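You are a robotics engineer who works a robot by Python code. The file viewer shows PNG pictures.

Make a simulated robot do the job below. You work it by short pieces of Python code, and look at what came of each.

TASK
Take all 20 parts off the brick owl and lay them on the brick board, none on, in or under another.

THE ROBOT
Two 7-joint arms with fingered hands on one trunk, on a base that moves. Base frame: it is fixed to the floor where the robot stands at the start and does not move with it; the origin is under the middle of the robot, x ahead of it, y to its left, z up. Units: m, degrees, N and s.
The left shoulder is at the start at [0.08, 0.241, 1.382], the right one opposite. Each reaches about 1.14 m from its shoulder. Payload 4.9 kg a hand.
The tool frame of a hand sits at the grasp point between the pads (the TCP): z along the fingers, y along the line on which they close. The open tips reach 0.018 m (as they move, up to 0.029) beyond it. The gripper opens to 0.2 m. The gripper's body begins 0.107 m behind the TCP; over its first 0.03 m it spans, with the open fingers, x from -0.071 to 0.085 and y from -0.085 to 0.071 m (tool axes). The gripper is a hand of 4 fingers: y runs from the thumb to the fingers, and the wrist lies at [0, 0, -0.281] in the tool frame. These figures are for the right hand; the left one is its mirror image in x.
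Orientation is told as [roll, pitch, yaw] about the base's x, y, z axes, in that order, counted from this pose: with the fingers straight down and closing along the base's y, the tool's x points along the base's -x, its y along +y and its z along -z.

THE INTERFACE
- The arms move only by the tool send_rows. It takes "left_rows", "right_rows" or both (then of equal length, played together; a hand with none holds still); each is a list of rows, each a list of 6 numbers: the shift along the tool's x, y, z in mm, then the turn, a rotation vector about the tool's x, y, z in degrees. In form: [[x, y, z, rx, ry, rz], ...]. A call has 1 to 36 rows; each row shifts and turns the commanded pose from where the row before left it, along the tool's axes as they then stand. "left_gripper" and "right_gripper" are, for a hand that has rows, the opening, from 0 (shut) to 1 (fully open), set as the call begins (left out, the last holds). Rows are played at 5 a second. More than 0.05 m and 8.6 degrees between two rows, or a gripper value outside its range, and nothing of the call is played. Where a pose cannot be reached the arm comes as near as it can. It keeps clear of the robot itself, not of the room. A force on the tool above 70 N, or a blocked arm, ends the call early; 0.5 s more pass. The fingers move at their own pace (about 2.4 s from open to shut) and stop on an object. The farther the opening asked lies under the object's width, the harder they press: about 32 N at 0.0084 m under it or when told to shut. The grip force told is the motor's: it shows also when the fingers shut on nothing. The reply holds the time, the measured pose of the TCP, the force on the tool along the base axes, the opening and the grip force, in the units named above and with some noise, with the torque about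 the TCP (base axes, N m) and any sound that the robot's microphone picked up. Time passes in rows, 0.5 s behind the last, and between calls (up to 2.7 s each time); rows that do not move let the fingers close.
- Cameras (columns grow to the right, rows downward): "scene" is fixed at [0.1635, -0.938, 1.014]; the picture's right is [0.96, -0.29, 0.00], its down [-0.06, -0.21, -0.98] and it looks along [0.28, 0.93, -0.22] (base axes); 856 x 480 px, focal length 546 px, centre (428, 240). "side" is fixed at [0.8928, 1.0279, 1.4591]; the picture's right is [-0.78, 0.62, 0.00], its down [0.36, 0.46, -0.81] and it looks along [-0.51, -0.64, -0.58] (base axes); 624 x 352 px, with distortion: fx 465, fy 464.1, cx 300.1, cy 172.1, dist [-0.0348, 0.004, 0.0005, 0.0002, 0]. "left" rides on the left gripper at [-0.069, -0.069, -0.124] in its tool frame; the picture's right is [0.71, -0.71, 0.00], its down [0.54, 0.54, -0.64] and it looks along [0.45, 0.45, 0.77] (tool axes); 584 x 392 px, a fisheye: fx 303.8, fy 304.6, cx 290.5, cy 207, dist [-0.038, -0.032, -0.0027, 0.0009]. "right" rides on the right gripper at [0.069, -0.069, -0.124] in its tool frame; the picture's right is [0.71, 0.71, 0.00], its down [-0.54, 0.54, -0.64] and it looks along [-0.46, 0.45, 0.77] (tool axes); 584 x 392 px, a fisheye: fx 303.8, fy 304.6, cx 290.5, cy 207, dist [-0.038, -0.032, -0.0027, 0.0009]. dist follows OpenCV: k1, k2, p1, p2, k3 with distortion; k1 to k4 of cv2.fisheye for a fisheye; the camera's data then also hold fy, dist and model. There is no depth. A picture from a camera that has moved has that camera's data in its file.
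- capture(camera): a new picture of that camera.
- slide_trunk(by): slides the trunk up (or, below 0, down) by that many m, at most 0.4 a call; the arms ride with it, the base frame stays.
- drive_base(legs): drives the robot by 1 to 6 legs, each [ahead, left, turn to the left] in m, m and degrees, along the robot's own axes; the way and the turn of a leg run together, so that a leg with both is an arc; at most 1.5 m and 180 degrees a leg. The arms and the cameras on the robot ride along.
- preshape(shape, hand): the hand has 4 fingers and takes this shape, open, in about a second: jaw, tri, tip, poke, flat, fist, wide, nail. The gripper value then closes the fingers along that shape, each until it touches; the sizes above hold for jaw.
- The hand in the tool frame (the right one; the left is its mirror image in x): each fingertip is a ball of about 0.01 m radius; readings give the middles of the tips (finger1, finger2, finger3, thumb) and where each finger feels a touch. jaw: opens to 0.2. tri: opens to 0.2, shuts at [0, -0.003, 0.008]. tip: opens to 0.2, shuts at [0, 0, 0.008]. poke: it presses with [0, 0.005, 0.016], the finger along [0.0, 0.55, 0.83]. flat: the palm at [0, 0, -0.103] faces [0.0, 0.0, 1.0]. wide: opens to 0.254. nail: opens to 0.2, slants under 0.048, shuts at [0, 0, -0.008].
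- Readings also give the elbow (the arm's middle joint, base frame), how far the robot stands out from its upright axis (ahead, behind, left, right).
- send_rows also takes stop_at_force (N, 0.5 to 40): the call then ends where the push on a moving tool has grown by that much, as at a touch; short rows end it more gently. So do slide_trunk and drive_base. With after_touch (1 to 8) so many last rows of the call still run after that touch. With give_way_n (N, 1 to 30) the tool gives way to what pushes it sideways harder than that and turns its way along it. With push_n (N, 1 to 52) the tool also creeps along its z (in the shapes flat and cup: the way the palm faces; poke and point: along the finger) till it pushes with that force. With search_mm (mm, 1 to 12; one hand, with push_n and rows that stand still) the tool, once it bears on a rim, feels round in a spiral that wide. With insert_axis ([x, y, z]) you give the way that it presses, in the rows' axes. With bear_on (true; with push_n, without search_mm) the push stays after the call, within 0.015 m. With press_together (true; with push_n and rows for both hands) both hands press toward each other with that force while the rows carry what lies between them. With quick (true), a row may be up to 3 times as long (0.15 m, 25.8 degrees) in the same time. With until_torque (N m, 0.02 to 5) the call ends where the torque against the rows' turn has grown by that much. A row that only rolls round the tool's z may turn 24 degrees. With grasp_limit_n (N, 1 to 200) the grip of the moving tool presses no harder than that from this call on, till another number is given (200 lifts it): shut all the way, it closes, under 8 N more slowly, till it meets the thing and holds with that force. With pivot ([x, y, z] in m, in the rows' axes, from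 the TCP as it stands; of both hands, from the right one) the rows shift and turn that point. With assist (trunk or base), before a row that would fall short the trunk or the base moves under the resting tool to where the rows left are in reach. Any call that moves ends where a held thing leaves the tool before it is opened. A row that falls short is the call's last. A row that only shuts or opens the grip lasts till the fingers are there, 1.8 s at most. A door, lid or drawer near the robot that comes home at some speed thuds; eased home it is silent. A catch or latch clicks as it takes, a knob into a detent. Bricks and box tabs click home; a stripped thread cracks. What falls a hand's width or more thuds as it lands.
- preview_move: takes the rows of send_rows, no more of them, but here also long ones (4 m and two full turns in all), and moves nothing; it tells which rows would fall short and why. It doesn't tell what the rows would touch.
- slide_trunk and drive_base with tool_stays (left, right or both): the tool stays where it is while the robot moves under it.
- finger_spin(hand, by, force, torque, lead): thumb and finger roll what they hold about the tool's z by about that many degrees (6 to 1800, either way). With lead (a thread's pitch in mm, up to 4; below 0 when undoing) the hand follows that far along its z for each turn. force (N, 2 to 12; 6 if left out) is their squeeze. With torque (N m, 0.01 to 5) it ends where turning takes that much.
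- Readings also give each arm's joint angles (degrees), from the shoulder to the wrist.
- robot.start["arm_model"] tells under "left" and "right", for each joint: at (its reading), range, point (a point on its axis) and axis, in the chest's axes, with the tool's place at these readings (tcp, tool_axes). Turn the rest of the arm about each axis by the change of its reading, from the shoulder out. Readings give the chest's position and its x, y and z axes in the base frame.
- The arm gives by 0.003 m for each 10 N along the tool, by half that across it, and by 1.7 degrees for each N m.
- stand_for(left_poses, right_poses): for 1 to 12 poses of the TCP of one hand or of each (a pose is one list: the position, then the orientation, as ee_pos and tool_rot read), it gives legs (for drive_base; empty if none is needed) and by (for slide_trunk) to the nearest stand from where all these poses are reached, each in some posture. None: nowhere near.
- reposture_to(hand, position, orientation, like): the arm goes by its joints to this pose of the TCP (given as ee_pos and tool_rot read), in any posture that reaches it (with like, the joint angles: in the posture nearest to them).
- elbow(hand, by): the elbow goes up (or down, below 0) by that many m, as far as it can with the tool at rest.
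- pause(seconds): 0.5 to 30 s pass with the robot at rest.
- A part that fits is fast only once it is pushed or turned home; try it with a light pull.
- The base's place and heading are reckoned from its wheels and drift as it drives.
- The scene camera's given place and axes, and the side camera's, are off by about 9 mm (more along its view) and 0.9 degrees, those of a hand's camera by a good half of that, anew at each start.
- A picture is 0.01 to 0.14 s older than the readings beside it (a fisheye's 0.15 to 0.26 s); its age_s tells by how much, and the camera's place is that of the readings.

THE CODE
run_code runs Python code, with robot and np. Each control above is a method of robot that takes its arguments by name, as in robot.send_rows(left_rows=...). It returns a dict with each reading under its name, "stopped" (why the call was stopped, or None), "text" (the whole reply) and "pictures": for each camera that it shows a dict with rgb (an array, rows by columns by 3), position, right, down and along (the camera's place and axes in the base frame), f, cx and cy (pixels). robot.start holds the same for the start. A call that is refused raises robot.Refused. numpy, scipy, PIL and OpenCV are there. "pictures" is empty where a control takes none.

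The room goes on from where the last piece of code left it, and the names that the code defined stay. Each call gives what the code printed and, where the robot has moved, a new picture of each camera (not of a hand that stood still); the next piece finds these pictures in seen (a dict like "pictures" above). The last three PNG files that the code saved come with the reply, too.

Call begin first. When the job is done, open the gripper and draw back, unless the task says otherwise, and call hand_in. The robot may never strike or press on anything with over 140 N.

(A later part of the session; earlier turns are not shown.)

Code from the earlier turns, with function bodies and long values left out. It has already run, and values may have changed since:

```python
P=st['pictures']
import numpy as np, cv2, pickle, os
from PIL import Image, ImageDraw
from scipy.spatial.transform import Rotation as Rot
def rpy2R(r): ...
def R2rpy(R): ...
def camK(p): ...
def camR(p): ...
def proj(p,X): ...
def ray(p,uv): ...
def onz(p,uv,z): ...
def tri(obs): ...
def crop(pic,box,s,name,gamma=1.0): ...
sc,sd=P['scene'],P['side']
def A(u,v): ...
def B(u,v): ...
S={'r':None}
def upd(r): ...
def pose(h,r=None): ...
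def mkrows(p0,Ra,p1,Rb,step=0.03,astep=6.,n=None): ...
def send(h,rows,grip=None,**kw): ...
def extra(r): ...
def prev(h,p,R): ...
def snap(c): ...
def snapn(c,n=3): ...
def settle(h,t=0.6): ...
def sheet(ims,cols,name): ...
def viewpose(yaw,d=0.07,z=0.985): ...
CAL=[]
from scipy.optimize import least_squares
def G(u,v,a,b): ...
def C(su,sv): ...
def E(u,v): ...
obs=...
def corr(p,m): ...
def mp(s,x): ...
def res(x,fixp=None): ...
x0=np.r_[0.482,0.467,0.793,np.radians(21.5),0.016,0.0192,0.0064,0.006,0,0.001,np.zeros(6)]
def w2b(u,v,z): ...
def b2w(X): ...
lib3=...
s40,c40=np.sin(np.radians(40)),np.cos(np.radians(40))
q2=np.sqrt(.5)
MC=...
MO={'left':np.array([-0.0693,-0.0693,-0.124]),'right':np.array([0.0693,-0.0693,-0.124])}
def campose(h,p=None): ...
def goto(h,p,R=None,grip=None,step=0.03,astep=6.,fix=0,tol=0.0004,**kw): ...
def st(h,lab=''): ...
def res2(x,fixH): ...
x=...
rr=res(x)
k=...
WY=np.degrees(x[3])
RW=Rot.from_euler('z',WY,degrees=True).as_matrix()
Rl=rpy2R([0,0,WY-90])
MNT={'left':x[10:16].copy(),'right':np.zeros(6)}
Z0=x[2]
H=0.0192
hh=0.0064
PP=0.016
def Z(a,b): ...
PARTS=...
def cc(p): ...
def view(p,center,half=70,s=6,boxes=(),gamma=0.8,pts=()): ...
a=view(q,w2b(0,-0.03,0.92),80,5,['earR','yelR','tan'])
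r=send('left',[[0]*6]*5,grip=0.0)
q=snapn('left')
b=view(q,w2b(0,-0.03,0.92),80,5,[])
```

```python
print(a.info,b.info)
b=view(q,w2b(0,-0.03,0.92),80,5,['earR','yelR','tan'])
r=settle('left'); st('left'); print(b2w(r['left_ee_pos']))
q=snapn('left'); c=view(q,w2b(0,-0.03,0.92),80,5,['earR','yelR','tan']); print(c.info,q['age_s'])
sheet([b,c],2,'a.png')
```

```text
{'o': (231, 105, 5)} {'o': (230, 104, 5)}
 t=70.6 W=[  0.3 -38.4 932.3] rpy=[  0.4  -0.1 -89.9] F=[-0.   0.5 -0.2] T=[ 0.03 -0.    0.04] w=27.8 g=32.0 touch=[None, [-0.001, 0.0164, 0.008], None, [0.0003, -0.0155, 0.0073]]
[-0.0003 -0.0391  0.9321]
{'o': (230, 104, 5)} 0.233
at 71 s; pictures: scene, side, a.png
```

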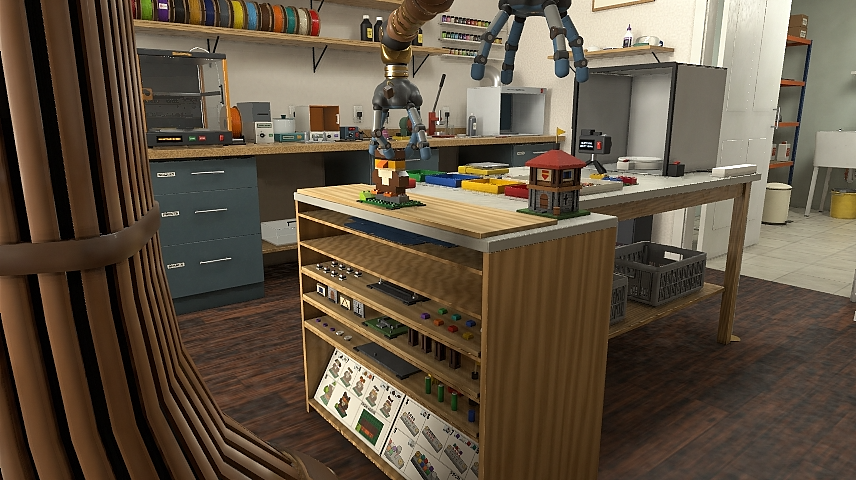

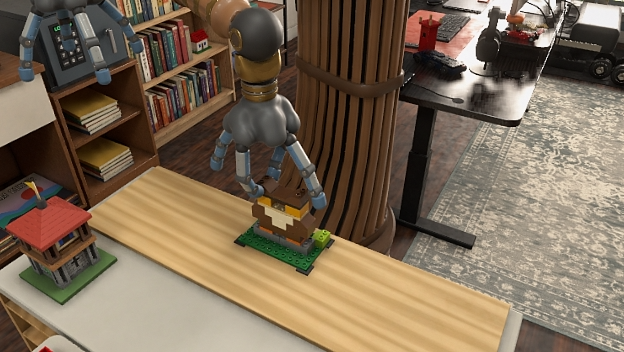

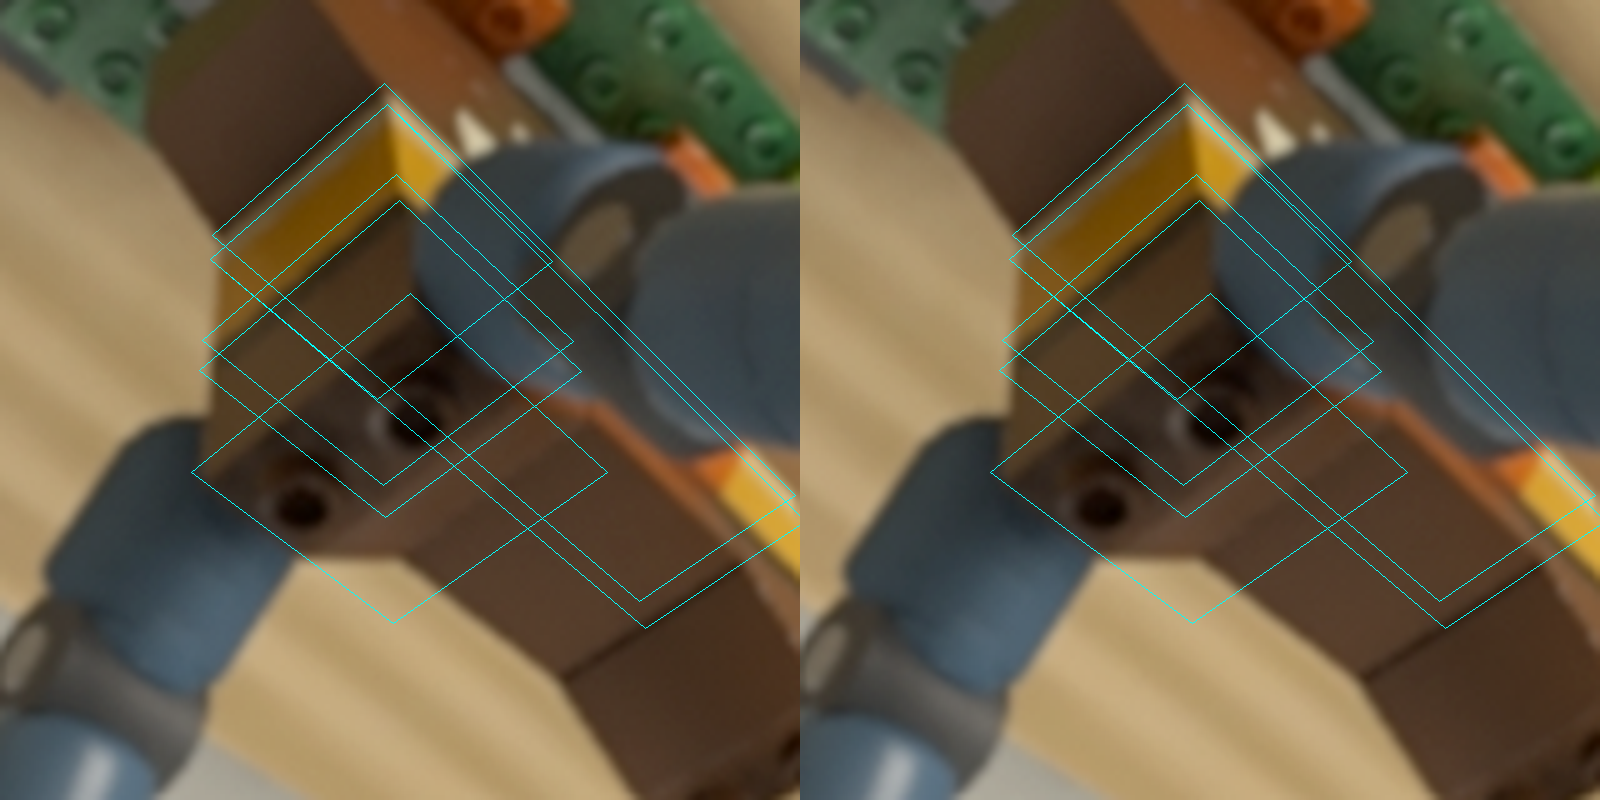

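```python
for i in range(14):
    r=send('left',[[0,0,-1.0,0,0,0],[0]*6,[0]*6]); st('left',str(i))
    F=np.array(r['left_mean force'])
    if r['stopped'] or (i>2 and abs(F[2])<1.5) or abs(F[2])>30: break
q=snapn('left'); view(q,w2b(0,-0.03,0.92),80,5).save('a.png')
```

```text
0 t=71.3 W=[  1.  -38.7 934. ] rpy=[  0.4  -0.3 -89.9] F=[-0.1  0.1  0.2] T=[-0.03  0.    0.03] w=27.8 g=31.8 touch=[None, [-0.0007, 0.016, 0.0073], None, [0.0003, -0.0158, 0.0065]]
1 t=72.0 W=[ -0.6 -38.7 934.8] rpy=[  0.3  -0.1 -89.9] F=[-0.1  0.4 -0.7] T=[-0.05  0.02 -0.02] w=27.8 g=31.9 touch=[None, [0.0001, 0.0168, 0.0079], None, [-0.0005, -0.0159, 0.0069]]
2 t=72.7 W=[ -0.6 -37.8 934.2] rpy=[  0.3  -0.1 -90. ] F=[ 0.2  0.3 -1.1] T=[-0.04  0.    0.05] w=27.8 g=31.8 touch=[None, [0.0001, 0.0163, 0.0069], None, [-0.0003, -0.016, 0.0072]]
3 t=73.4 W=[  1.1 -38.8 935.6] rpy=[  0.5  -0.2 -89.9] F=[-0.3  0.5 -1.1] T=[-0.02 -0.03  0.03] w=27.8 g=32.6 touch=[None, [0.0002, 0.0158, 0.0066], None, [0.0004, -0.0159, 0.0064]]
at 73 s; pictures: scene, left, side, a.png
```

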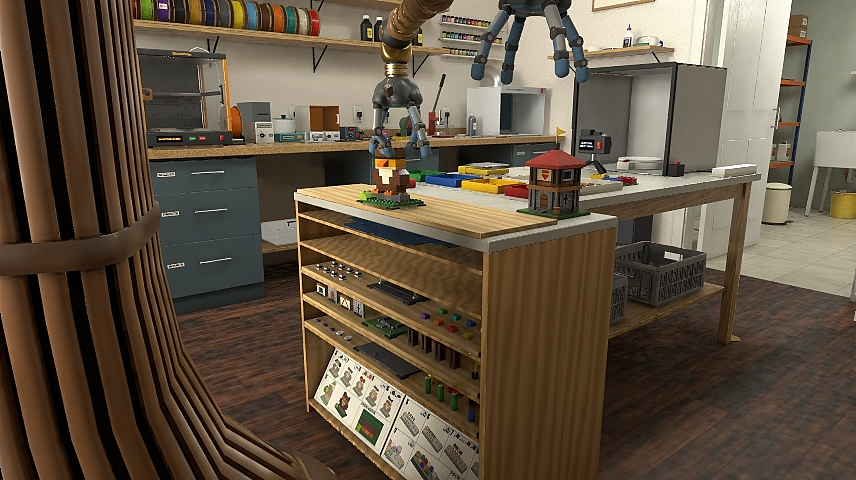

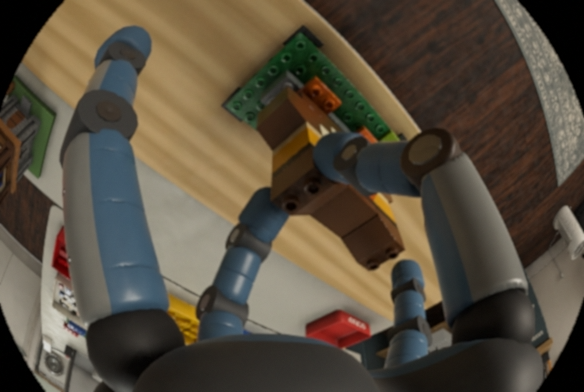

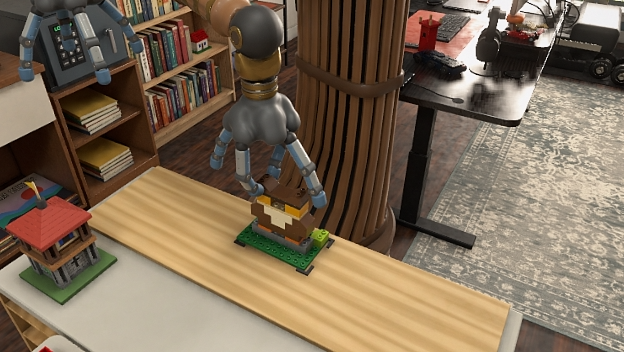

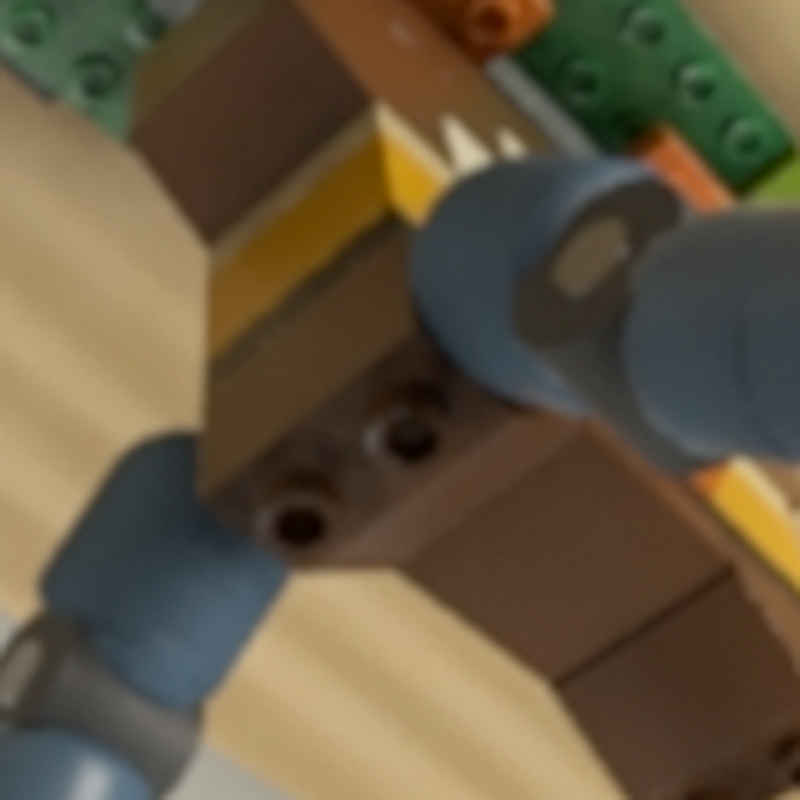

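```python
crop(seen['side'],(215,160,355,290),7,'b.png')
r=send('left',[[0,0,1.0,0,0,0]]*4+[[0]*6]*2); st('left')
r=send('left',[[0]*6]*4,grip=0.26); st('left')
r=goto('left',w2b(0,-0.038,1.0),Rl,step=0.015); settle('left'); st('left')
q=snapn('left'); view(q,w2b(0,0,0.86),100,5,['earR','earL','yelR',(-3,3,-5,5,Z0,Z0)]).save('a.png')
```

```text
t=74.7 W=[ -0.3 -39.3 933.9] rpy=[  0.3  -0.2 -89.9] F=[-1.  -0.7  4.1] T=[-0.08  0.03  0.01] w=27.9 g=31.8 touch=[None, [-0.0015, 0.0159, 0.0073], None, [0.0011, -0.0161, 0.0071]]
 t=76.9 W=[ -0.1 -38.9 933.5] rpy=[  0.3  -0.2 -89.9] F=[-0.2 -0.3  0.7] T=[ 0.01  0.01 -0.03] w=51.1 g=0.0 touch=None
 t=79.0 W=[  0.5 -37.4 999.2] rpy=[  0.    0.1 -89.9] F=[ 0.1 -0.1 -0.2] T=[-0.03  0.01  0.01] w=51.1 g=0.0 touch=None
at 79 s; pictures: scene, left, side, b.png, a.png
```

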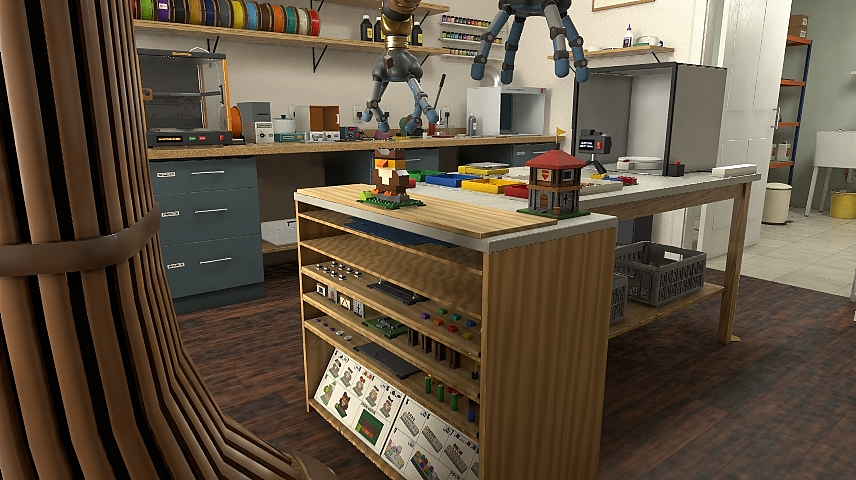

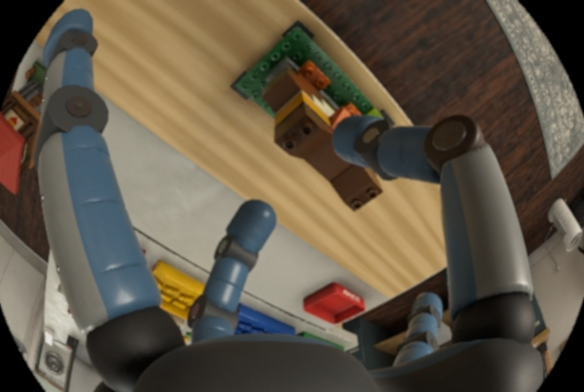

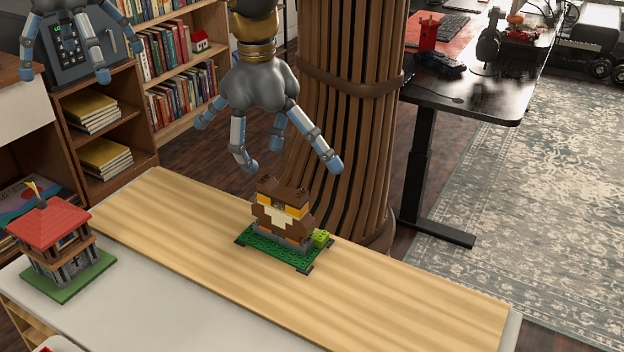

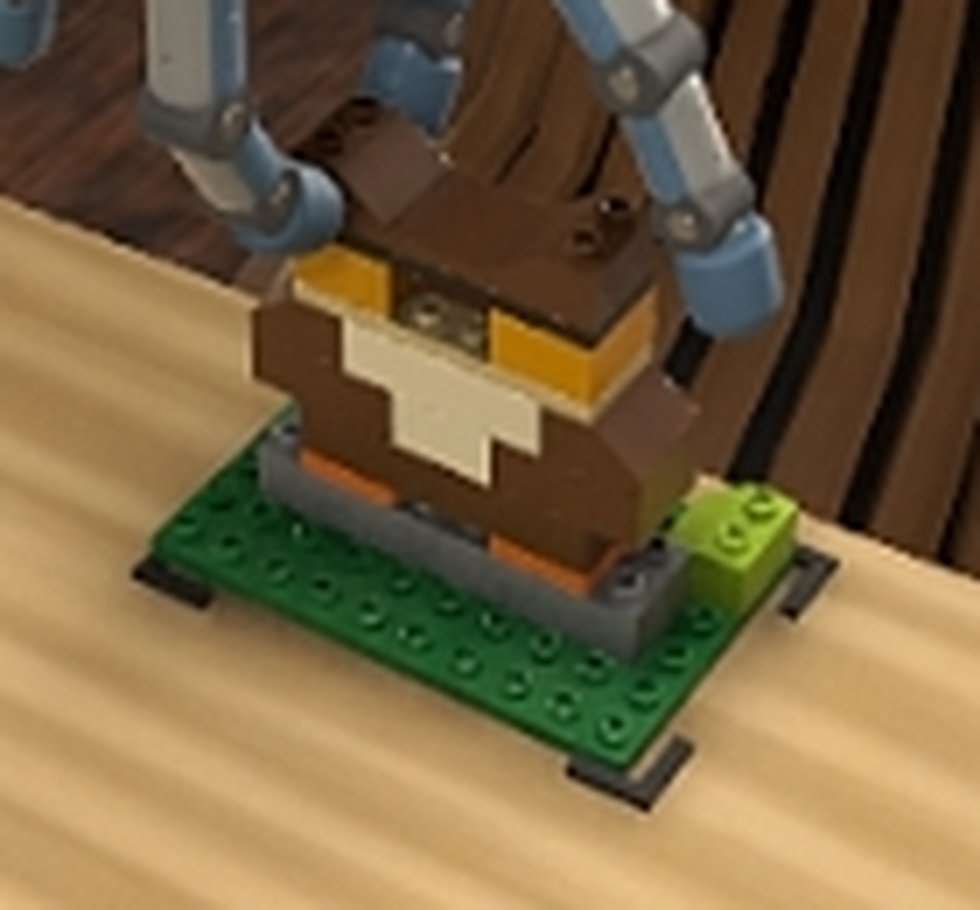

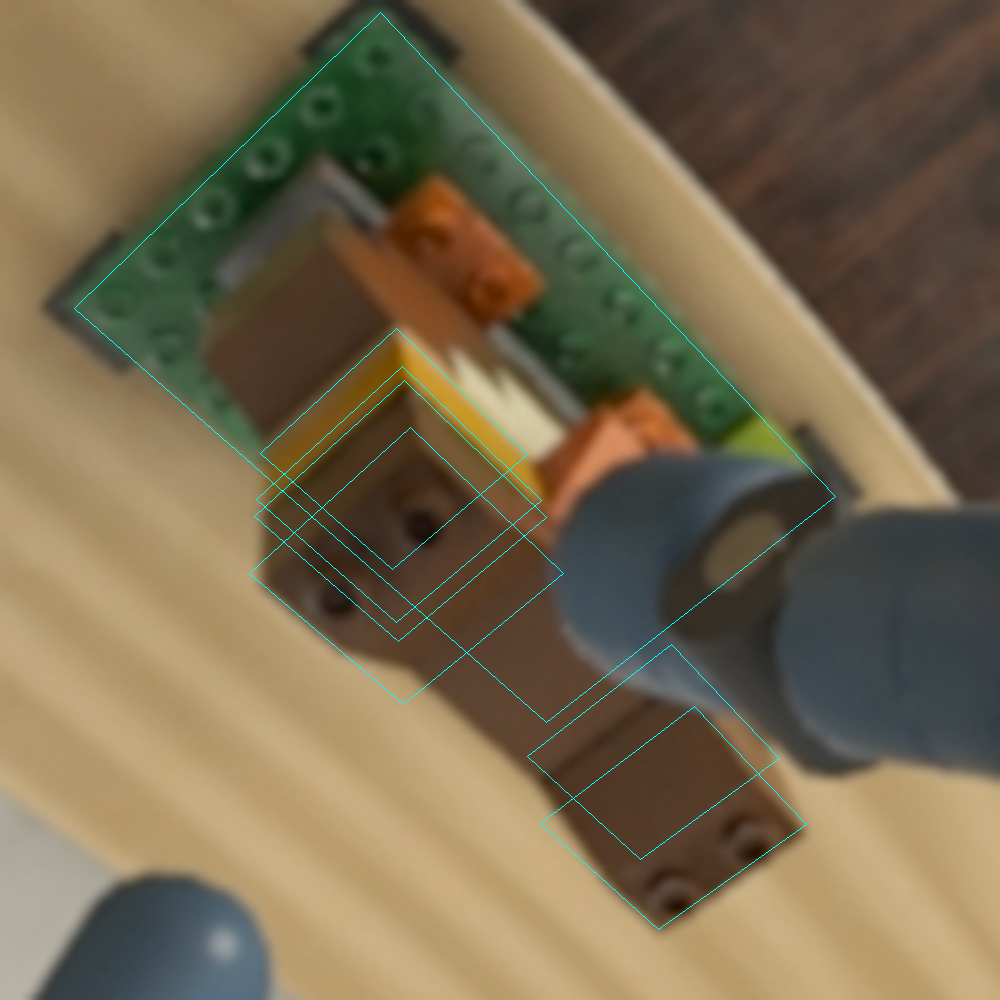

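```python
s1=snapn('side',4); s2=snapn('scene',4)
sheet([crop(P['side'],(225,165,345,285),6,None),crop(s1,(225,165,345,285),6,None)],2,'a.png')
sheet([crop(P['scene'],(345,140,435,215),9,None),crop(s2,(345,140,435,215),9,None)],2,'b.png')
```

```text
at 79 s; pictures: a.png, b.png
```

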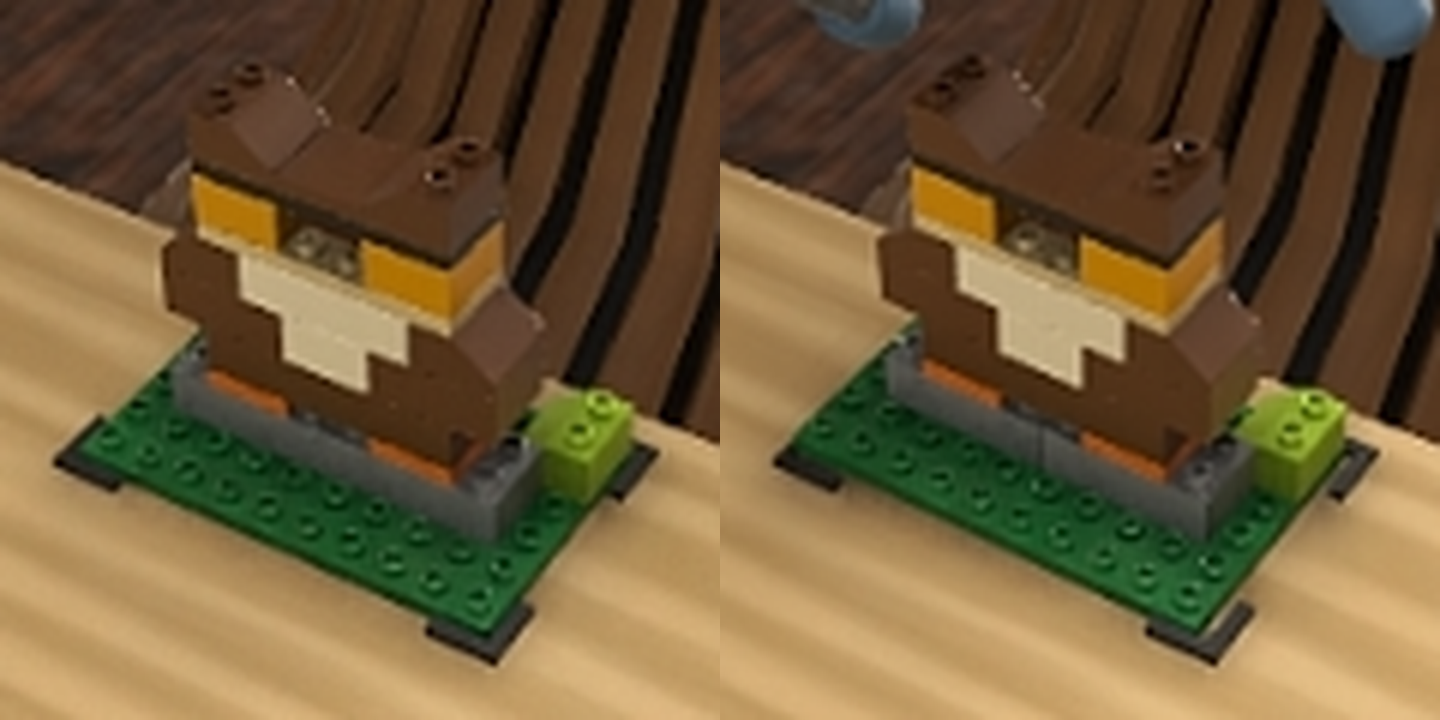

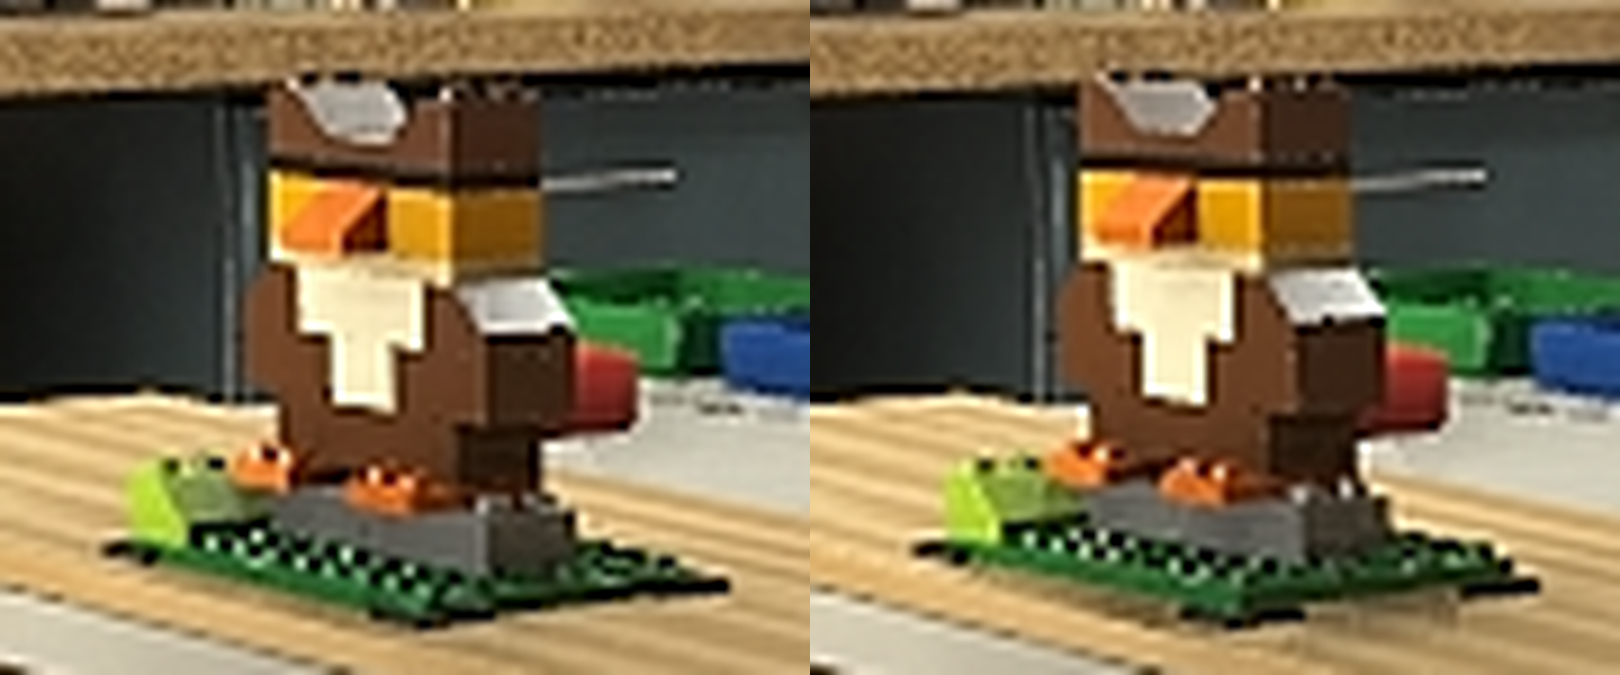

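```python
vd=np.array([0.28,0.93]); vd/=np.linalg.norm(vd)
pos=np.r_[sc['position'][:2]+0.52*vd+0.03*np.array([vd[1],-vd[0]]),0.93]; yaw=np.degrees(np.arctan2(vd[1],vd[0]))
print(pos,yaw)
Rr=rpy2R([0,0,yaw])
print(prev('right',np.r_[pos[:2],1.1],Rr))
```

```text
[ 0.3421 -0.4487  0.93  ] 73.24425107080101
every row is in reach
right fingertips at the last pose, as now bent (base frame): [[0.309, -0.553, 1.092], [0.237, -0.417, 1.092], [0.373, -0.344, 1.092], [0.446, -0.481, 1.092]]
at 79 s; pictures: scene, side
```

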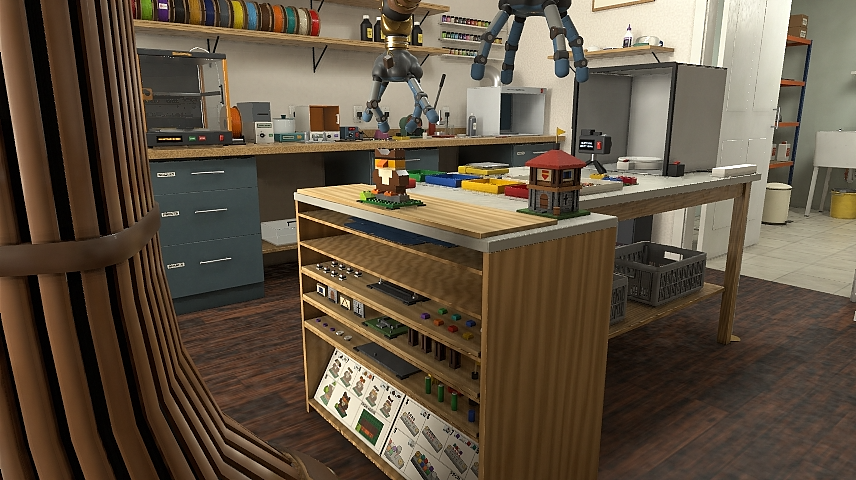

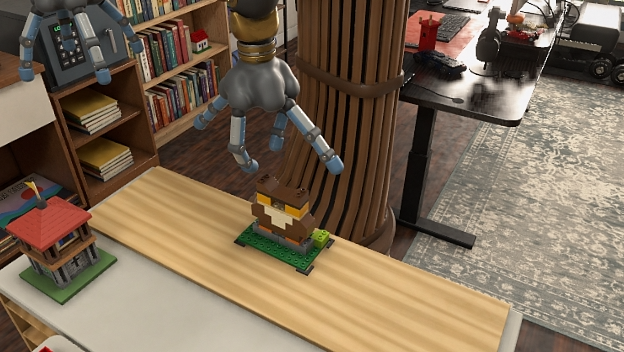

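```python
goto('right',np.r_[pos[:2],1.1],Rr); goto('right',np.r_[pos[:2],0.9],Rr); settle('right')
SH={}
def shot(name):
    settle('right'); r=S['r']; p=snap('scene'); tp,tR=campose('right'); SH[name]=(p,tp,tR,r['right_fingertips'],r['right_grip_width']); print(name,r['right_fingertips'],r['right_grip_width'])
def shim(name,s=2.2):
    p,tp,tR,ft,w=SH[name]; c=proj(p,tp-0.1*tR[:,2])[0]; x0,y0=int(c[0]-180),int(c[1]-150)
    im=crop(p,(x0,y0,x0+360,y0+300),s,None,0.7); d=ImageDraw.Draw(im)
    for f in ft:
        a,b=(proj(p,tp+tR@np.array(f))[0]+.5-[x0,y0])*s; d.ellipse((a-3,b-3,a+3,b+3),outline=(255,0,0))
    d.text((5,5),name,fill=(255,255,0)); return im
upd(robot.preshape(shape='poke',hand='right')); shot('poke')
upd(robot.preshape(shape='tri',hand='right')); send('right',[[0]*6],grip=0.16); shot('tri32')
upd(robot.preshape(shape='nail',hand='right')); send('right',[[0]*6],grip=0.16); shot('nail32')
upd(robot.preshape(shape='tip',hand='right')); send('right',[[0]*6],grip=0.48); shot('tip96')
send('right',[[0]*6],grip=0.16); shot('tip32')
upd(robot.preshape(shape='fist',hand='right')); shot('fist')
sheet([shim(n) for n in ('poke','tri32','nail32','tip32')],2,'a.png')
sheet([shim(n) for n in ('tip96','fist')],2,'b.png')
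```

```text
poke [[0.0344, 0.0, -0.0383], [0.0, 0.0338, -0.0395], [-0.0338, 0.0006, -0.0383], [0.0005, -0.0003, 0.0082]] 0.0001
tri32 [[0.0245, -0.0003, 0.0075], [-0.0008, 0.0247, 0.0077], [-0.0242, 0.0001, 0.0084], [0.0006, -0.0262, 0.0078]] 0.032
nail32 [[0.1446, 0.0, -0.0117], [-0.0007, 0.0263, -0.0072], [-0.1455, 0.0, -0.011], [-0.0004, -0.0259, -0.0073]] 0.0317
tip96 [[0.1463, -0.0001, -0.0126], [0.0004, 0.0572, 0.0084], [-0.1423, -0.0004, -0.0103], [0.0001, -0.0592, 0.0085]] 0.0961
tip32 [[0.1458, -0.0001, -0.0133], [-0.0005, 0.0262, 0.0077], [-0.1465, -0.0002, -0.0126], [0.0001, -0.0263, 0.0072]] 0.0316
fist [[-0.0145, 0.0032, -0.094], [0.0119, -0.0242, -0.0435], [0.0171, -0.002, -0.06], [0.0, 0.0031, -0.0882]] 0.0003
at 109 s; pictures: scene, right, side, a.png, b.png
```

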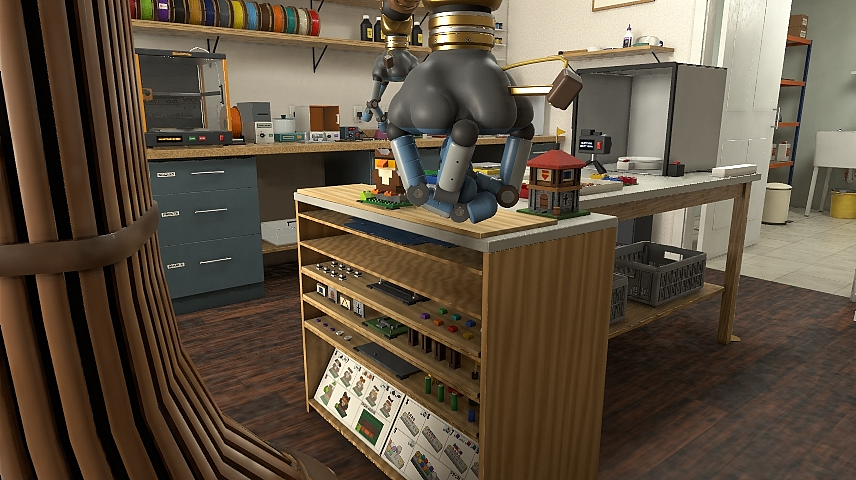

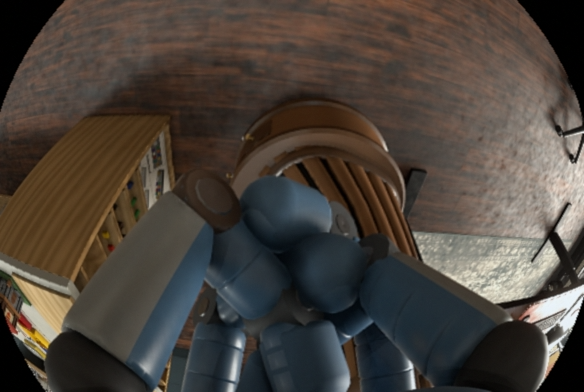

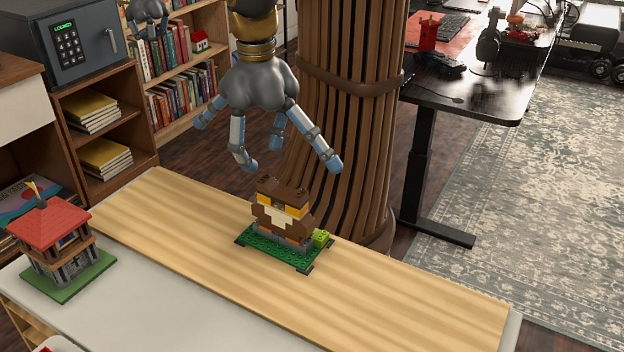

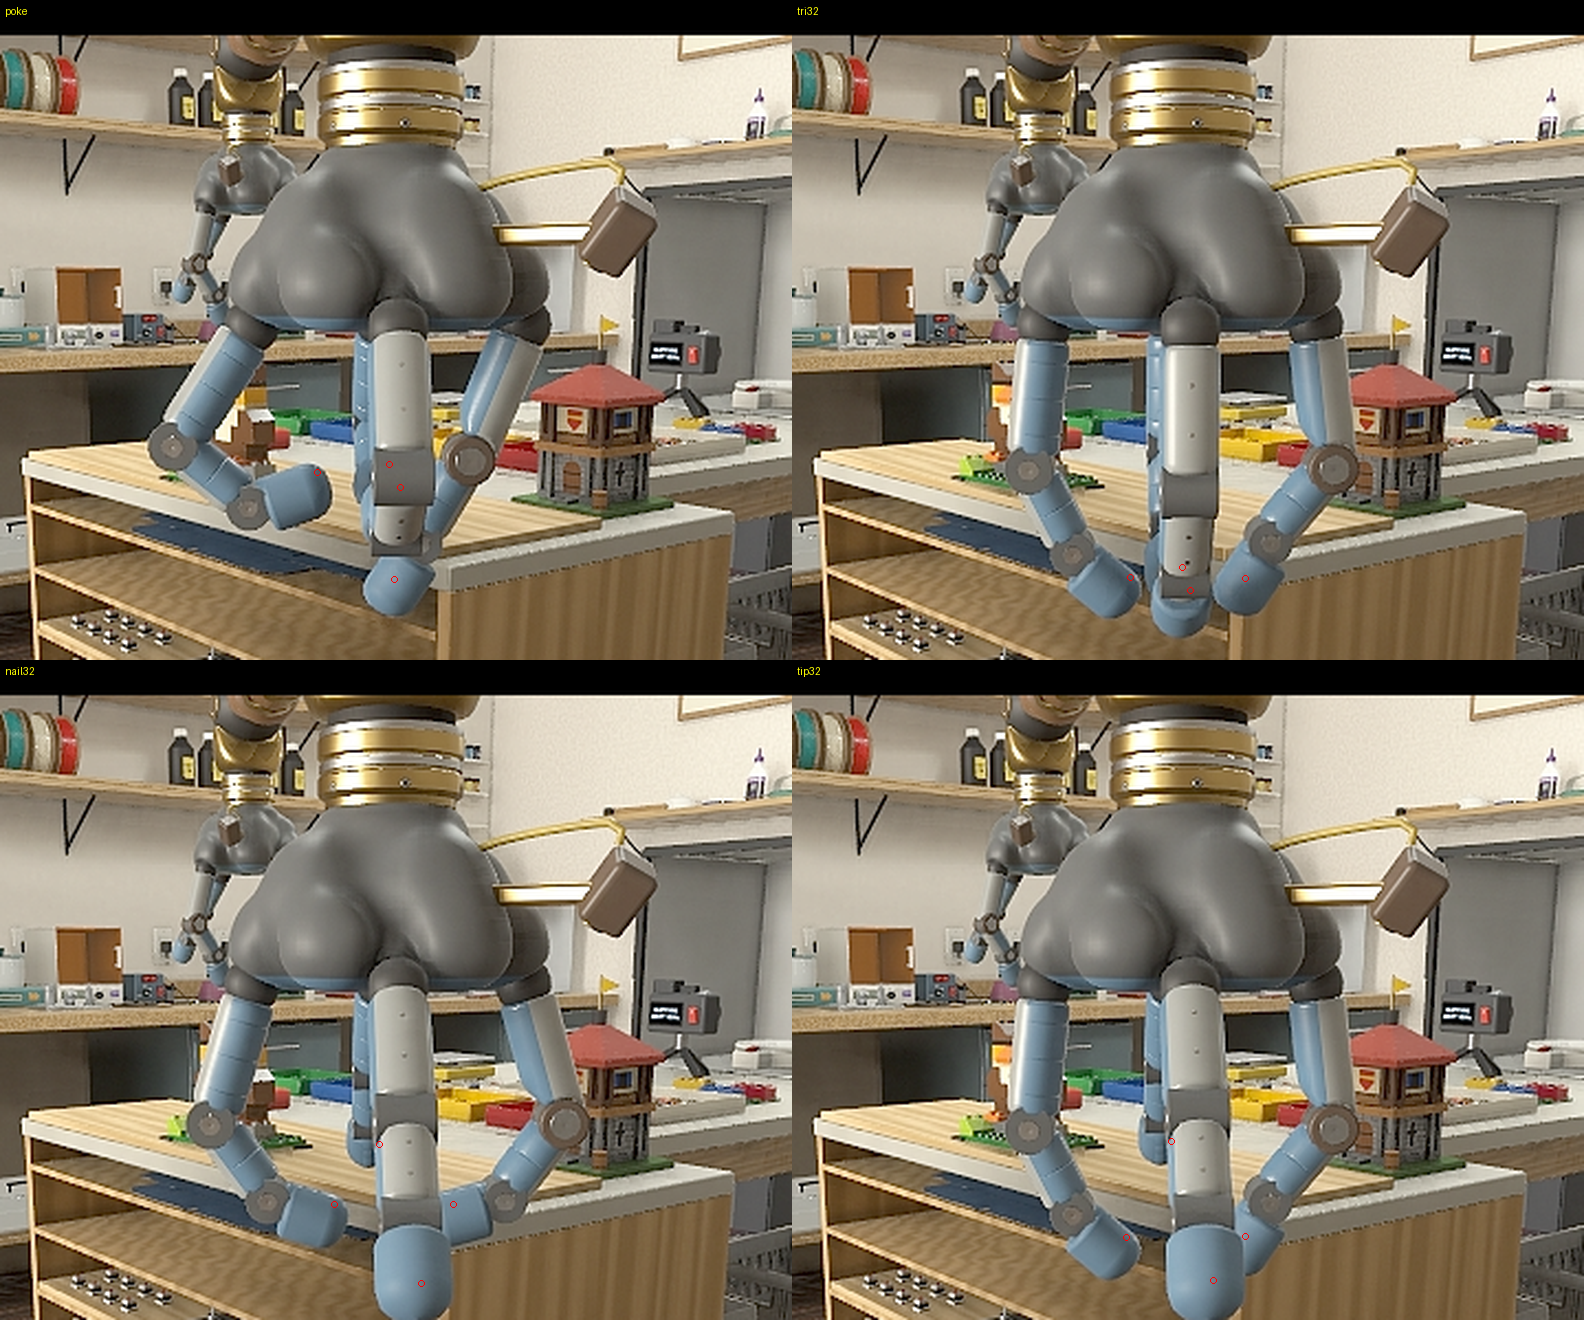

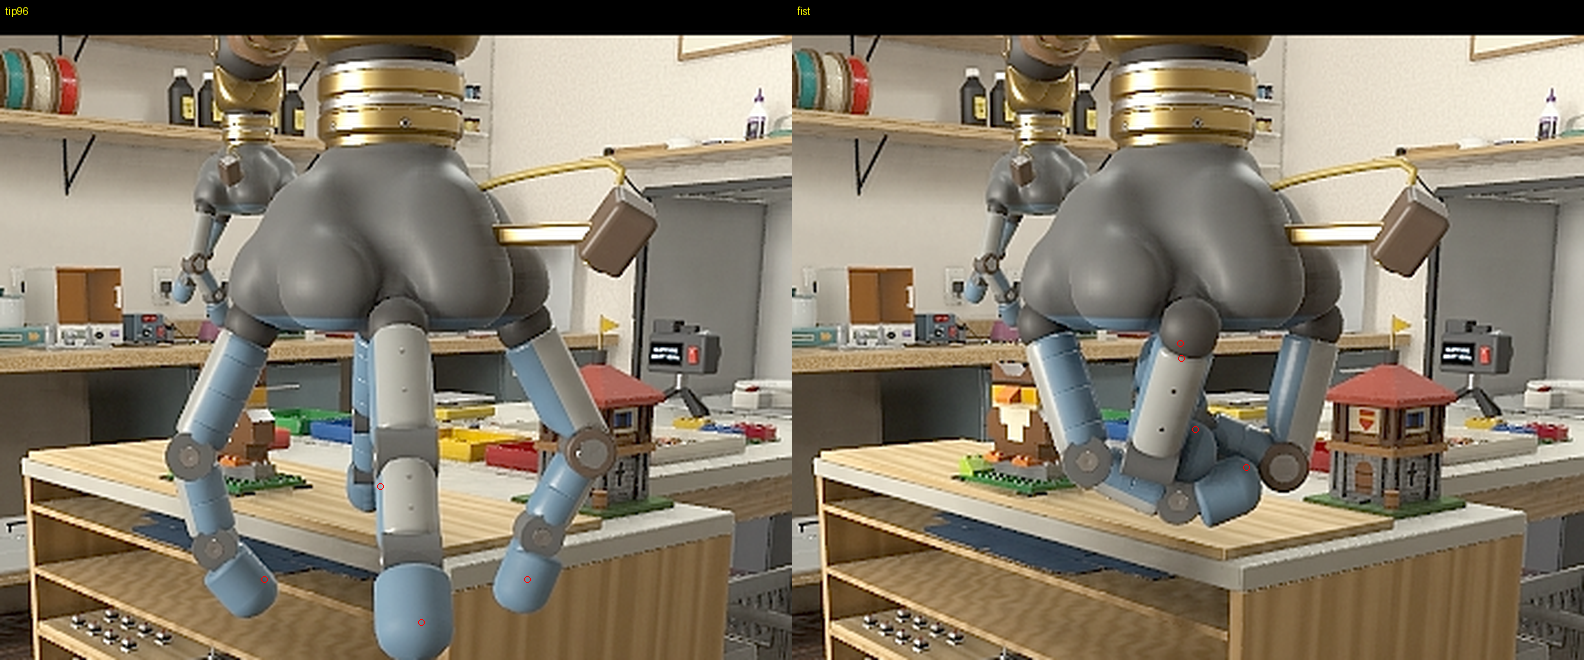

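```python
lib4=r'''
CMD={}
def meas(h):
    p1,R1=campose(h); p2,R2=pose(h)
    return (p1+p2)/2, R1@Rot.from_rotvec(Rot.from_matrix(R1.T@R2).as_rotvec()/2).as_matrix()
def reset(h,var=0.5**2):
    p,R=meas(h); CMD[h]=dict(p=p,R=R,var=var,vr=0.12**2)
def prop(h,rows,pivot=None):
    c=CMD[h]; d=0; a=0
    pv=np.zeros(3) if pivot is None else np.array(pivot,float)
    for w in rows:
        w=np.array(w,float); q=c['p']+c['R']@pv+c['R']@w[:3]/1000
        c['R']=c['R']@Rot.from_rotvec(w[3:],degrees=True).as_matrix(); c['p']=q-c['R']@pv
        d+=np.linalg.norm(w[:3]); a+=np.linalg.norm(w[3:])
    c['var']+=min(0.6,0.004*d+0.01*a)**2; c['vr']+=min(0.2,0.001*d+0.004*a)**2
    return d+a
def kupd(h):
    c=CMD[h]; p,R=meas(h); k=c['var']/(c['var']+0.55**2); kr=c['vr']/(c['vr']+0.13**2)
    c['inn']=(p-c['p'])*1000
    c['p']=c['p']+k*(p-c['p']); c['var']*=1-k
    c['R']=c['R']@Rot.from_rotvec(kr*Rot.from_matrix(c['R'].T@R).as_rotvec()).as_matrix(); c['vr']*=1-kr
QUIET=[False]
def send(h,rows,grip=None,free=True,**kw):
    out=None
    if h not in CMD: reset(h)
    for i in range(0,len(rows),36):
        rw=[[float(x) for x in w] for w in rows[i:i+36]]
        a={h+'_rows':rw}
        if grip is not None: a[h+'_gripper']=float(grip)
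        out=upd(robot.send_rows(**a,**kw))
        ex=extra(out)
        if ex and not QUIET[0]: print('  EXTRA:',[e[:230] for e in dict.fromkeys(ex)])
        if out['stopped'] or 'push_n' in kw or 'give_way_n' in kw:
            reset(h); break
        mv=prop(h,rw,kw.get('pivot'))
        if free and mv>0.2 and np.linalg.norm(out[h+'_contact_force'])<2.5:
            p,R=meas(h)
            if np.linalg.norm(p-CMD[h]['p'])>0.005: print('  off by',np.round((p-CMD[h]['p'])*1000,1)); reset(h)
            else: kupd(h)
    return out
def goto(h,p,R=None,grip=None,step=0.03,astep=6.,tail=1,**kw):
    if h not in CMD: reset(h)
    c=CMD[h]; p=np.asarray(p,float)
    if R is None: R=c['R']
    return send(h,mkrows(c['p'],c['R'],p,R,step,astep)+[[0]*6]*tail,grip,**kw)
def approach(h,p,R,back=0.012,n=4,grip=None,**kw):
    # last stretch along the tool axis in n calls, so that the readings are averaged
    for k in range(n,-1,-1):
        r=goto(h,p-R[:,2]*back*k/n,R,grip=grip,step=0.012,**kw)
        if r['stopped']: return r
    return r
def st(h,lab=''):
    r=S['r']; p,R=meas(h); F=np.array(r.get(h+'_mean force',r[h+'_contact_force']))@RW; T=np.array(r[h+'_wrist_torque'])@RW
    e=R2rpy(RW.T@R); c=CMD.get(h)
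    t=r.get(h+'_touch'); t=None if t is None else [None if a is None else [round(b*1000,1) for b in a] for a in t]
    print(f"{lab} t={r['time_s']} cmd={np.round(b2w(c['p'])*1000,1) if c else None} W={np.round(b2w(p)*1000,1)} rpy={np.round(e,1)} F={np.round(F,1)} T={np.round(T,2)} w={r[h+'_grip_width']*1000:.1f} g={r[h+'_grasp_force']} touch={t}")
def Rw(yaw,tu=0,tv=0):
    # yaw in the work frame (-90: tool y along +u; 0: tool y along +v), then tilts about u and v
    return RW@Rot.from_rotvec([tu,tv,0],degrees=True).as_matrix()@rpy2R([0,0,yaw])
'''
open('lib4.py','w').write(lib4); exec(lib4)
upd(robot.preshape(shape='jaw',hand='right')); print(S['r']['right_fingertips'])
goto('right',np.r_[pos[:2],1.1],Rr)
goto('left',w2b(0,0,1.02),Rw(0),grip=0.82); st('left')
goto('left',w2b(0,-0.002,0.93),Rw(0),step=0.015); st('left')
approach('left',w2b(0,-0.002,0.864),Rw(0),back=0.03,n=3,stop_at_force=4); st('left'); print(S['r']['left_fingertips'])
```

```text
[[0.0924, 0.0036, 0.014], [0.0026, 0.086, 0.0155], [-0.0869, -0.0028, 0.0143], [0.0004, -0.1, 0.0105]]
 t=115.7 cmd=[  -0.1    0.3 1019.7] W=[  -0.1    0.4 1019.6] rpy=[-0.1 -0.4 -0.1] F=[ 0.7  0.3 -1. ] T=[ 0.01 -0.    0.01] w=163.7 g=0.1 touch=None
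 t=117.9 cmd=[  0.1  -2.2 929.3] W=[  0.1  -2.4 928.7] rpy=[ 0.4  0.2 -0.1] F=[-0.4  0.1  0.1] T=[-0.01  0.03  0.03] w=163.7 g=0.0 touch=None
 t=122.3 cmd=[ -0.  -2. 864.] W=[ -0.3  -1.9 864.1] rpy=[ 0.2 -0.1  0. ] F=[0.4 0.6 0.2] T=[-0.03  0.03 -0.01] w=163.7 g=0.1 touch=None
[[-0.1457, -0.001, -0.0134], [0.0001, 0.0909, 0.0089], [0.146, 0.0004, -0.0136], [0.0, -0.0913, 0.008]]
at 122 s; pictures: scene, right, left, side
```

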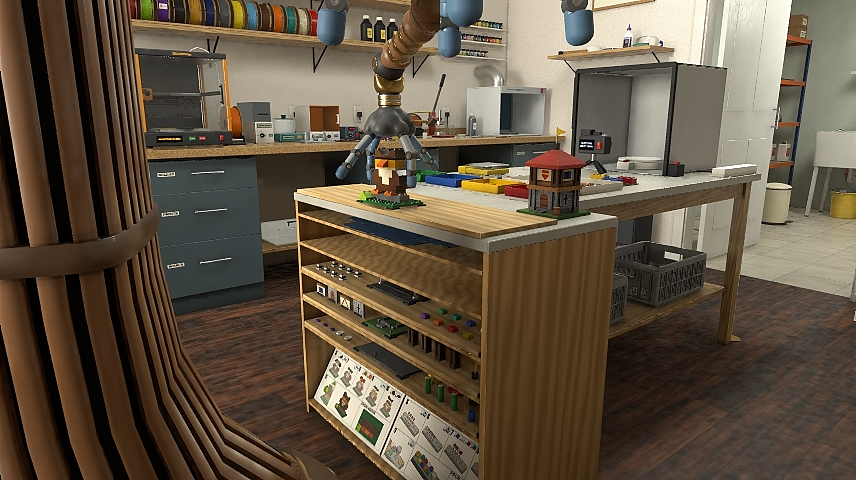

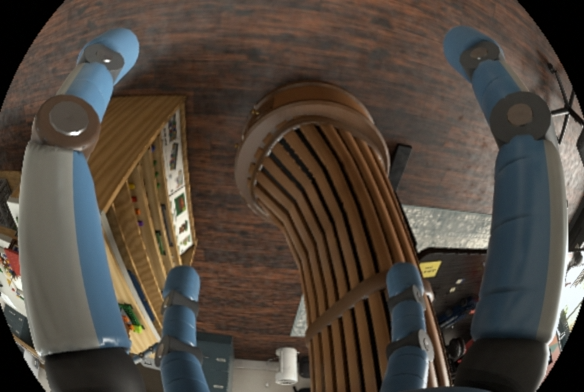

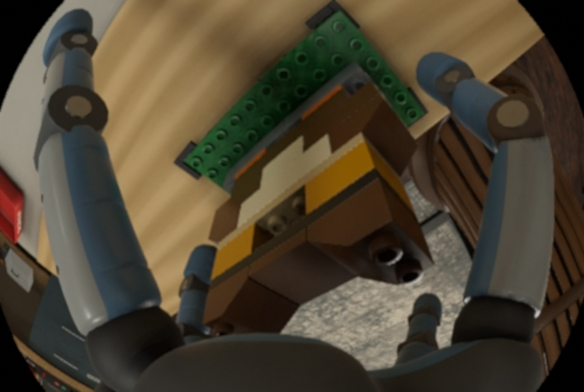

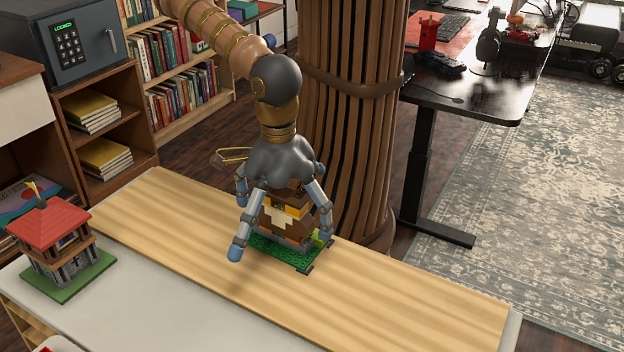

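```python
send('left',[[0]*6]*2,grip=0.70); st('left')
for i in range(6):
    r=send('left',[[0,0.9,0,0,0,0]]*2+[[0]*6]*2,free=False); st('left')
    if abs((np.array(r['left_mean force'])@RW)[1])>2.0: break
s1=snapn('side',3); s2=snapn('scene',3)
sheet([crop(s1,(225,175,345,285),6,None),crop(s2,(345,140,435,215),9,None)],2,'a.png')
```

```text
t=123.6 cmd=[ -0.  -2. 864.] W=[ -0.3  -1.7 864.5] rpy=[ 0.2 -0.1  0. ] F=[ 0.1  0.3 -0.2] T=[-0.01 -0.02  0.  ] w=139.8 g=0.0 touch=None
 t=124.5 cmd=[ -0.   -0.2 864. ] W=[ -0.    0.3 865.3] rpy=[ 0.2 -0.2  0. ] F=[-0.1 -0.2 -0.2] T=[ 0.02  0.02 -0.05] w=140.3 g=0.1 touch=None
 t=125.6 cmd=[ -0.    1.6 864. ] W=[  0.3   2.  864.7] rpy=[ 0.2 -0.2  0. ] F=[-0.3 -0.3 -0. ] T=[ 0.01  0.01 -0.01] w=140.3 g=0.1 touch=None
 t=126.5 cmd=[ -0.    3.4 864. ] W=[  0.6   3.4 865. ] rpy=[ 0.2 -0.1 -0. ] F=[ 0.5 -0.3  0.3] T=[0.01 0.02 0.  ] w=140.3 g=0.1 touch=None
 t=127.4 cmd=[ -0.    5.2 864. ] W=[  0.2   5.4 865.2] rpy=[ 0.2 -0.1 -0. ] F=[-0.4 -0.4 -0.1] T=[-0.02  0.01 -0.01] w=140.3 g=0.1 touch=[None, None, None, [0.1, -70.9, 7.9]]
 t=128.3 cmd=[ -0.   7. 864.] W=[  0.    7.1 864.8] rpy=[ 0.2 -0.2 -0. ] F=[-0.  -0.7  0.3] T=[-0.05  0.04 -0.01] w=140.2 g=0.1 touch=[None, None, None, [0.4, -71.6, 8.0]]
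 t=129.2 cmd=[ -0.    8.8 864. ] W=[  0.4   9.2 863.7] rpy=[ 0.2 -0.1 -0. ] F=[-0.  -1.1 -0.2] T=[-0.03 -0.02  0.02] w=140.1 g=0.0 touch=[None, None, None, [-0.5, -71.1, 8.1]]
at 129 s; pictures: scene, left, side, a.png
```

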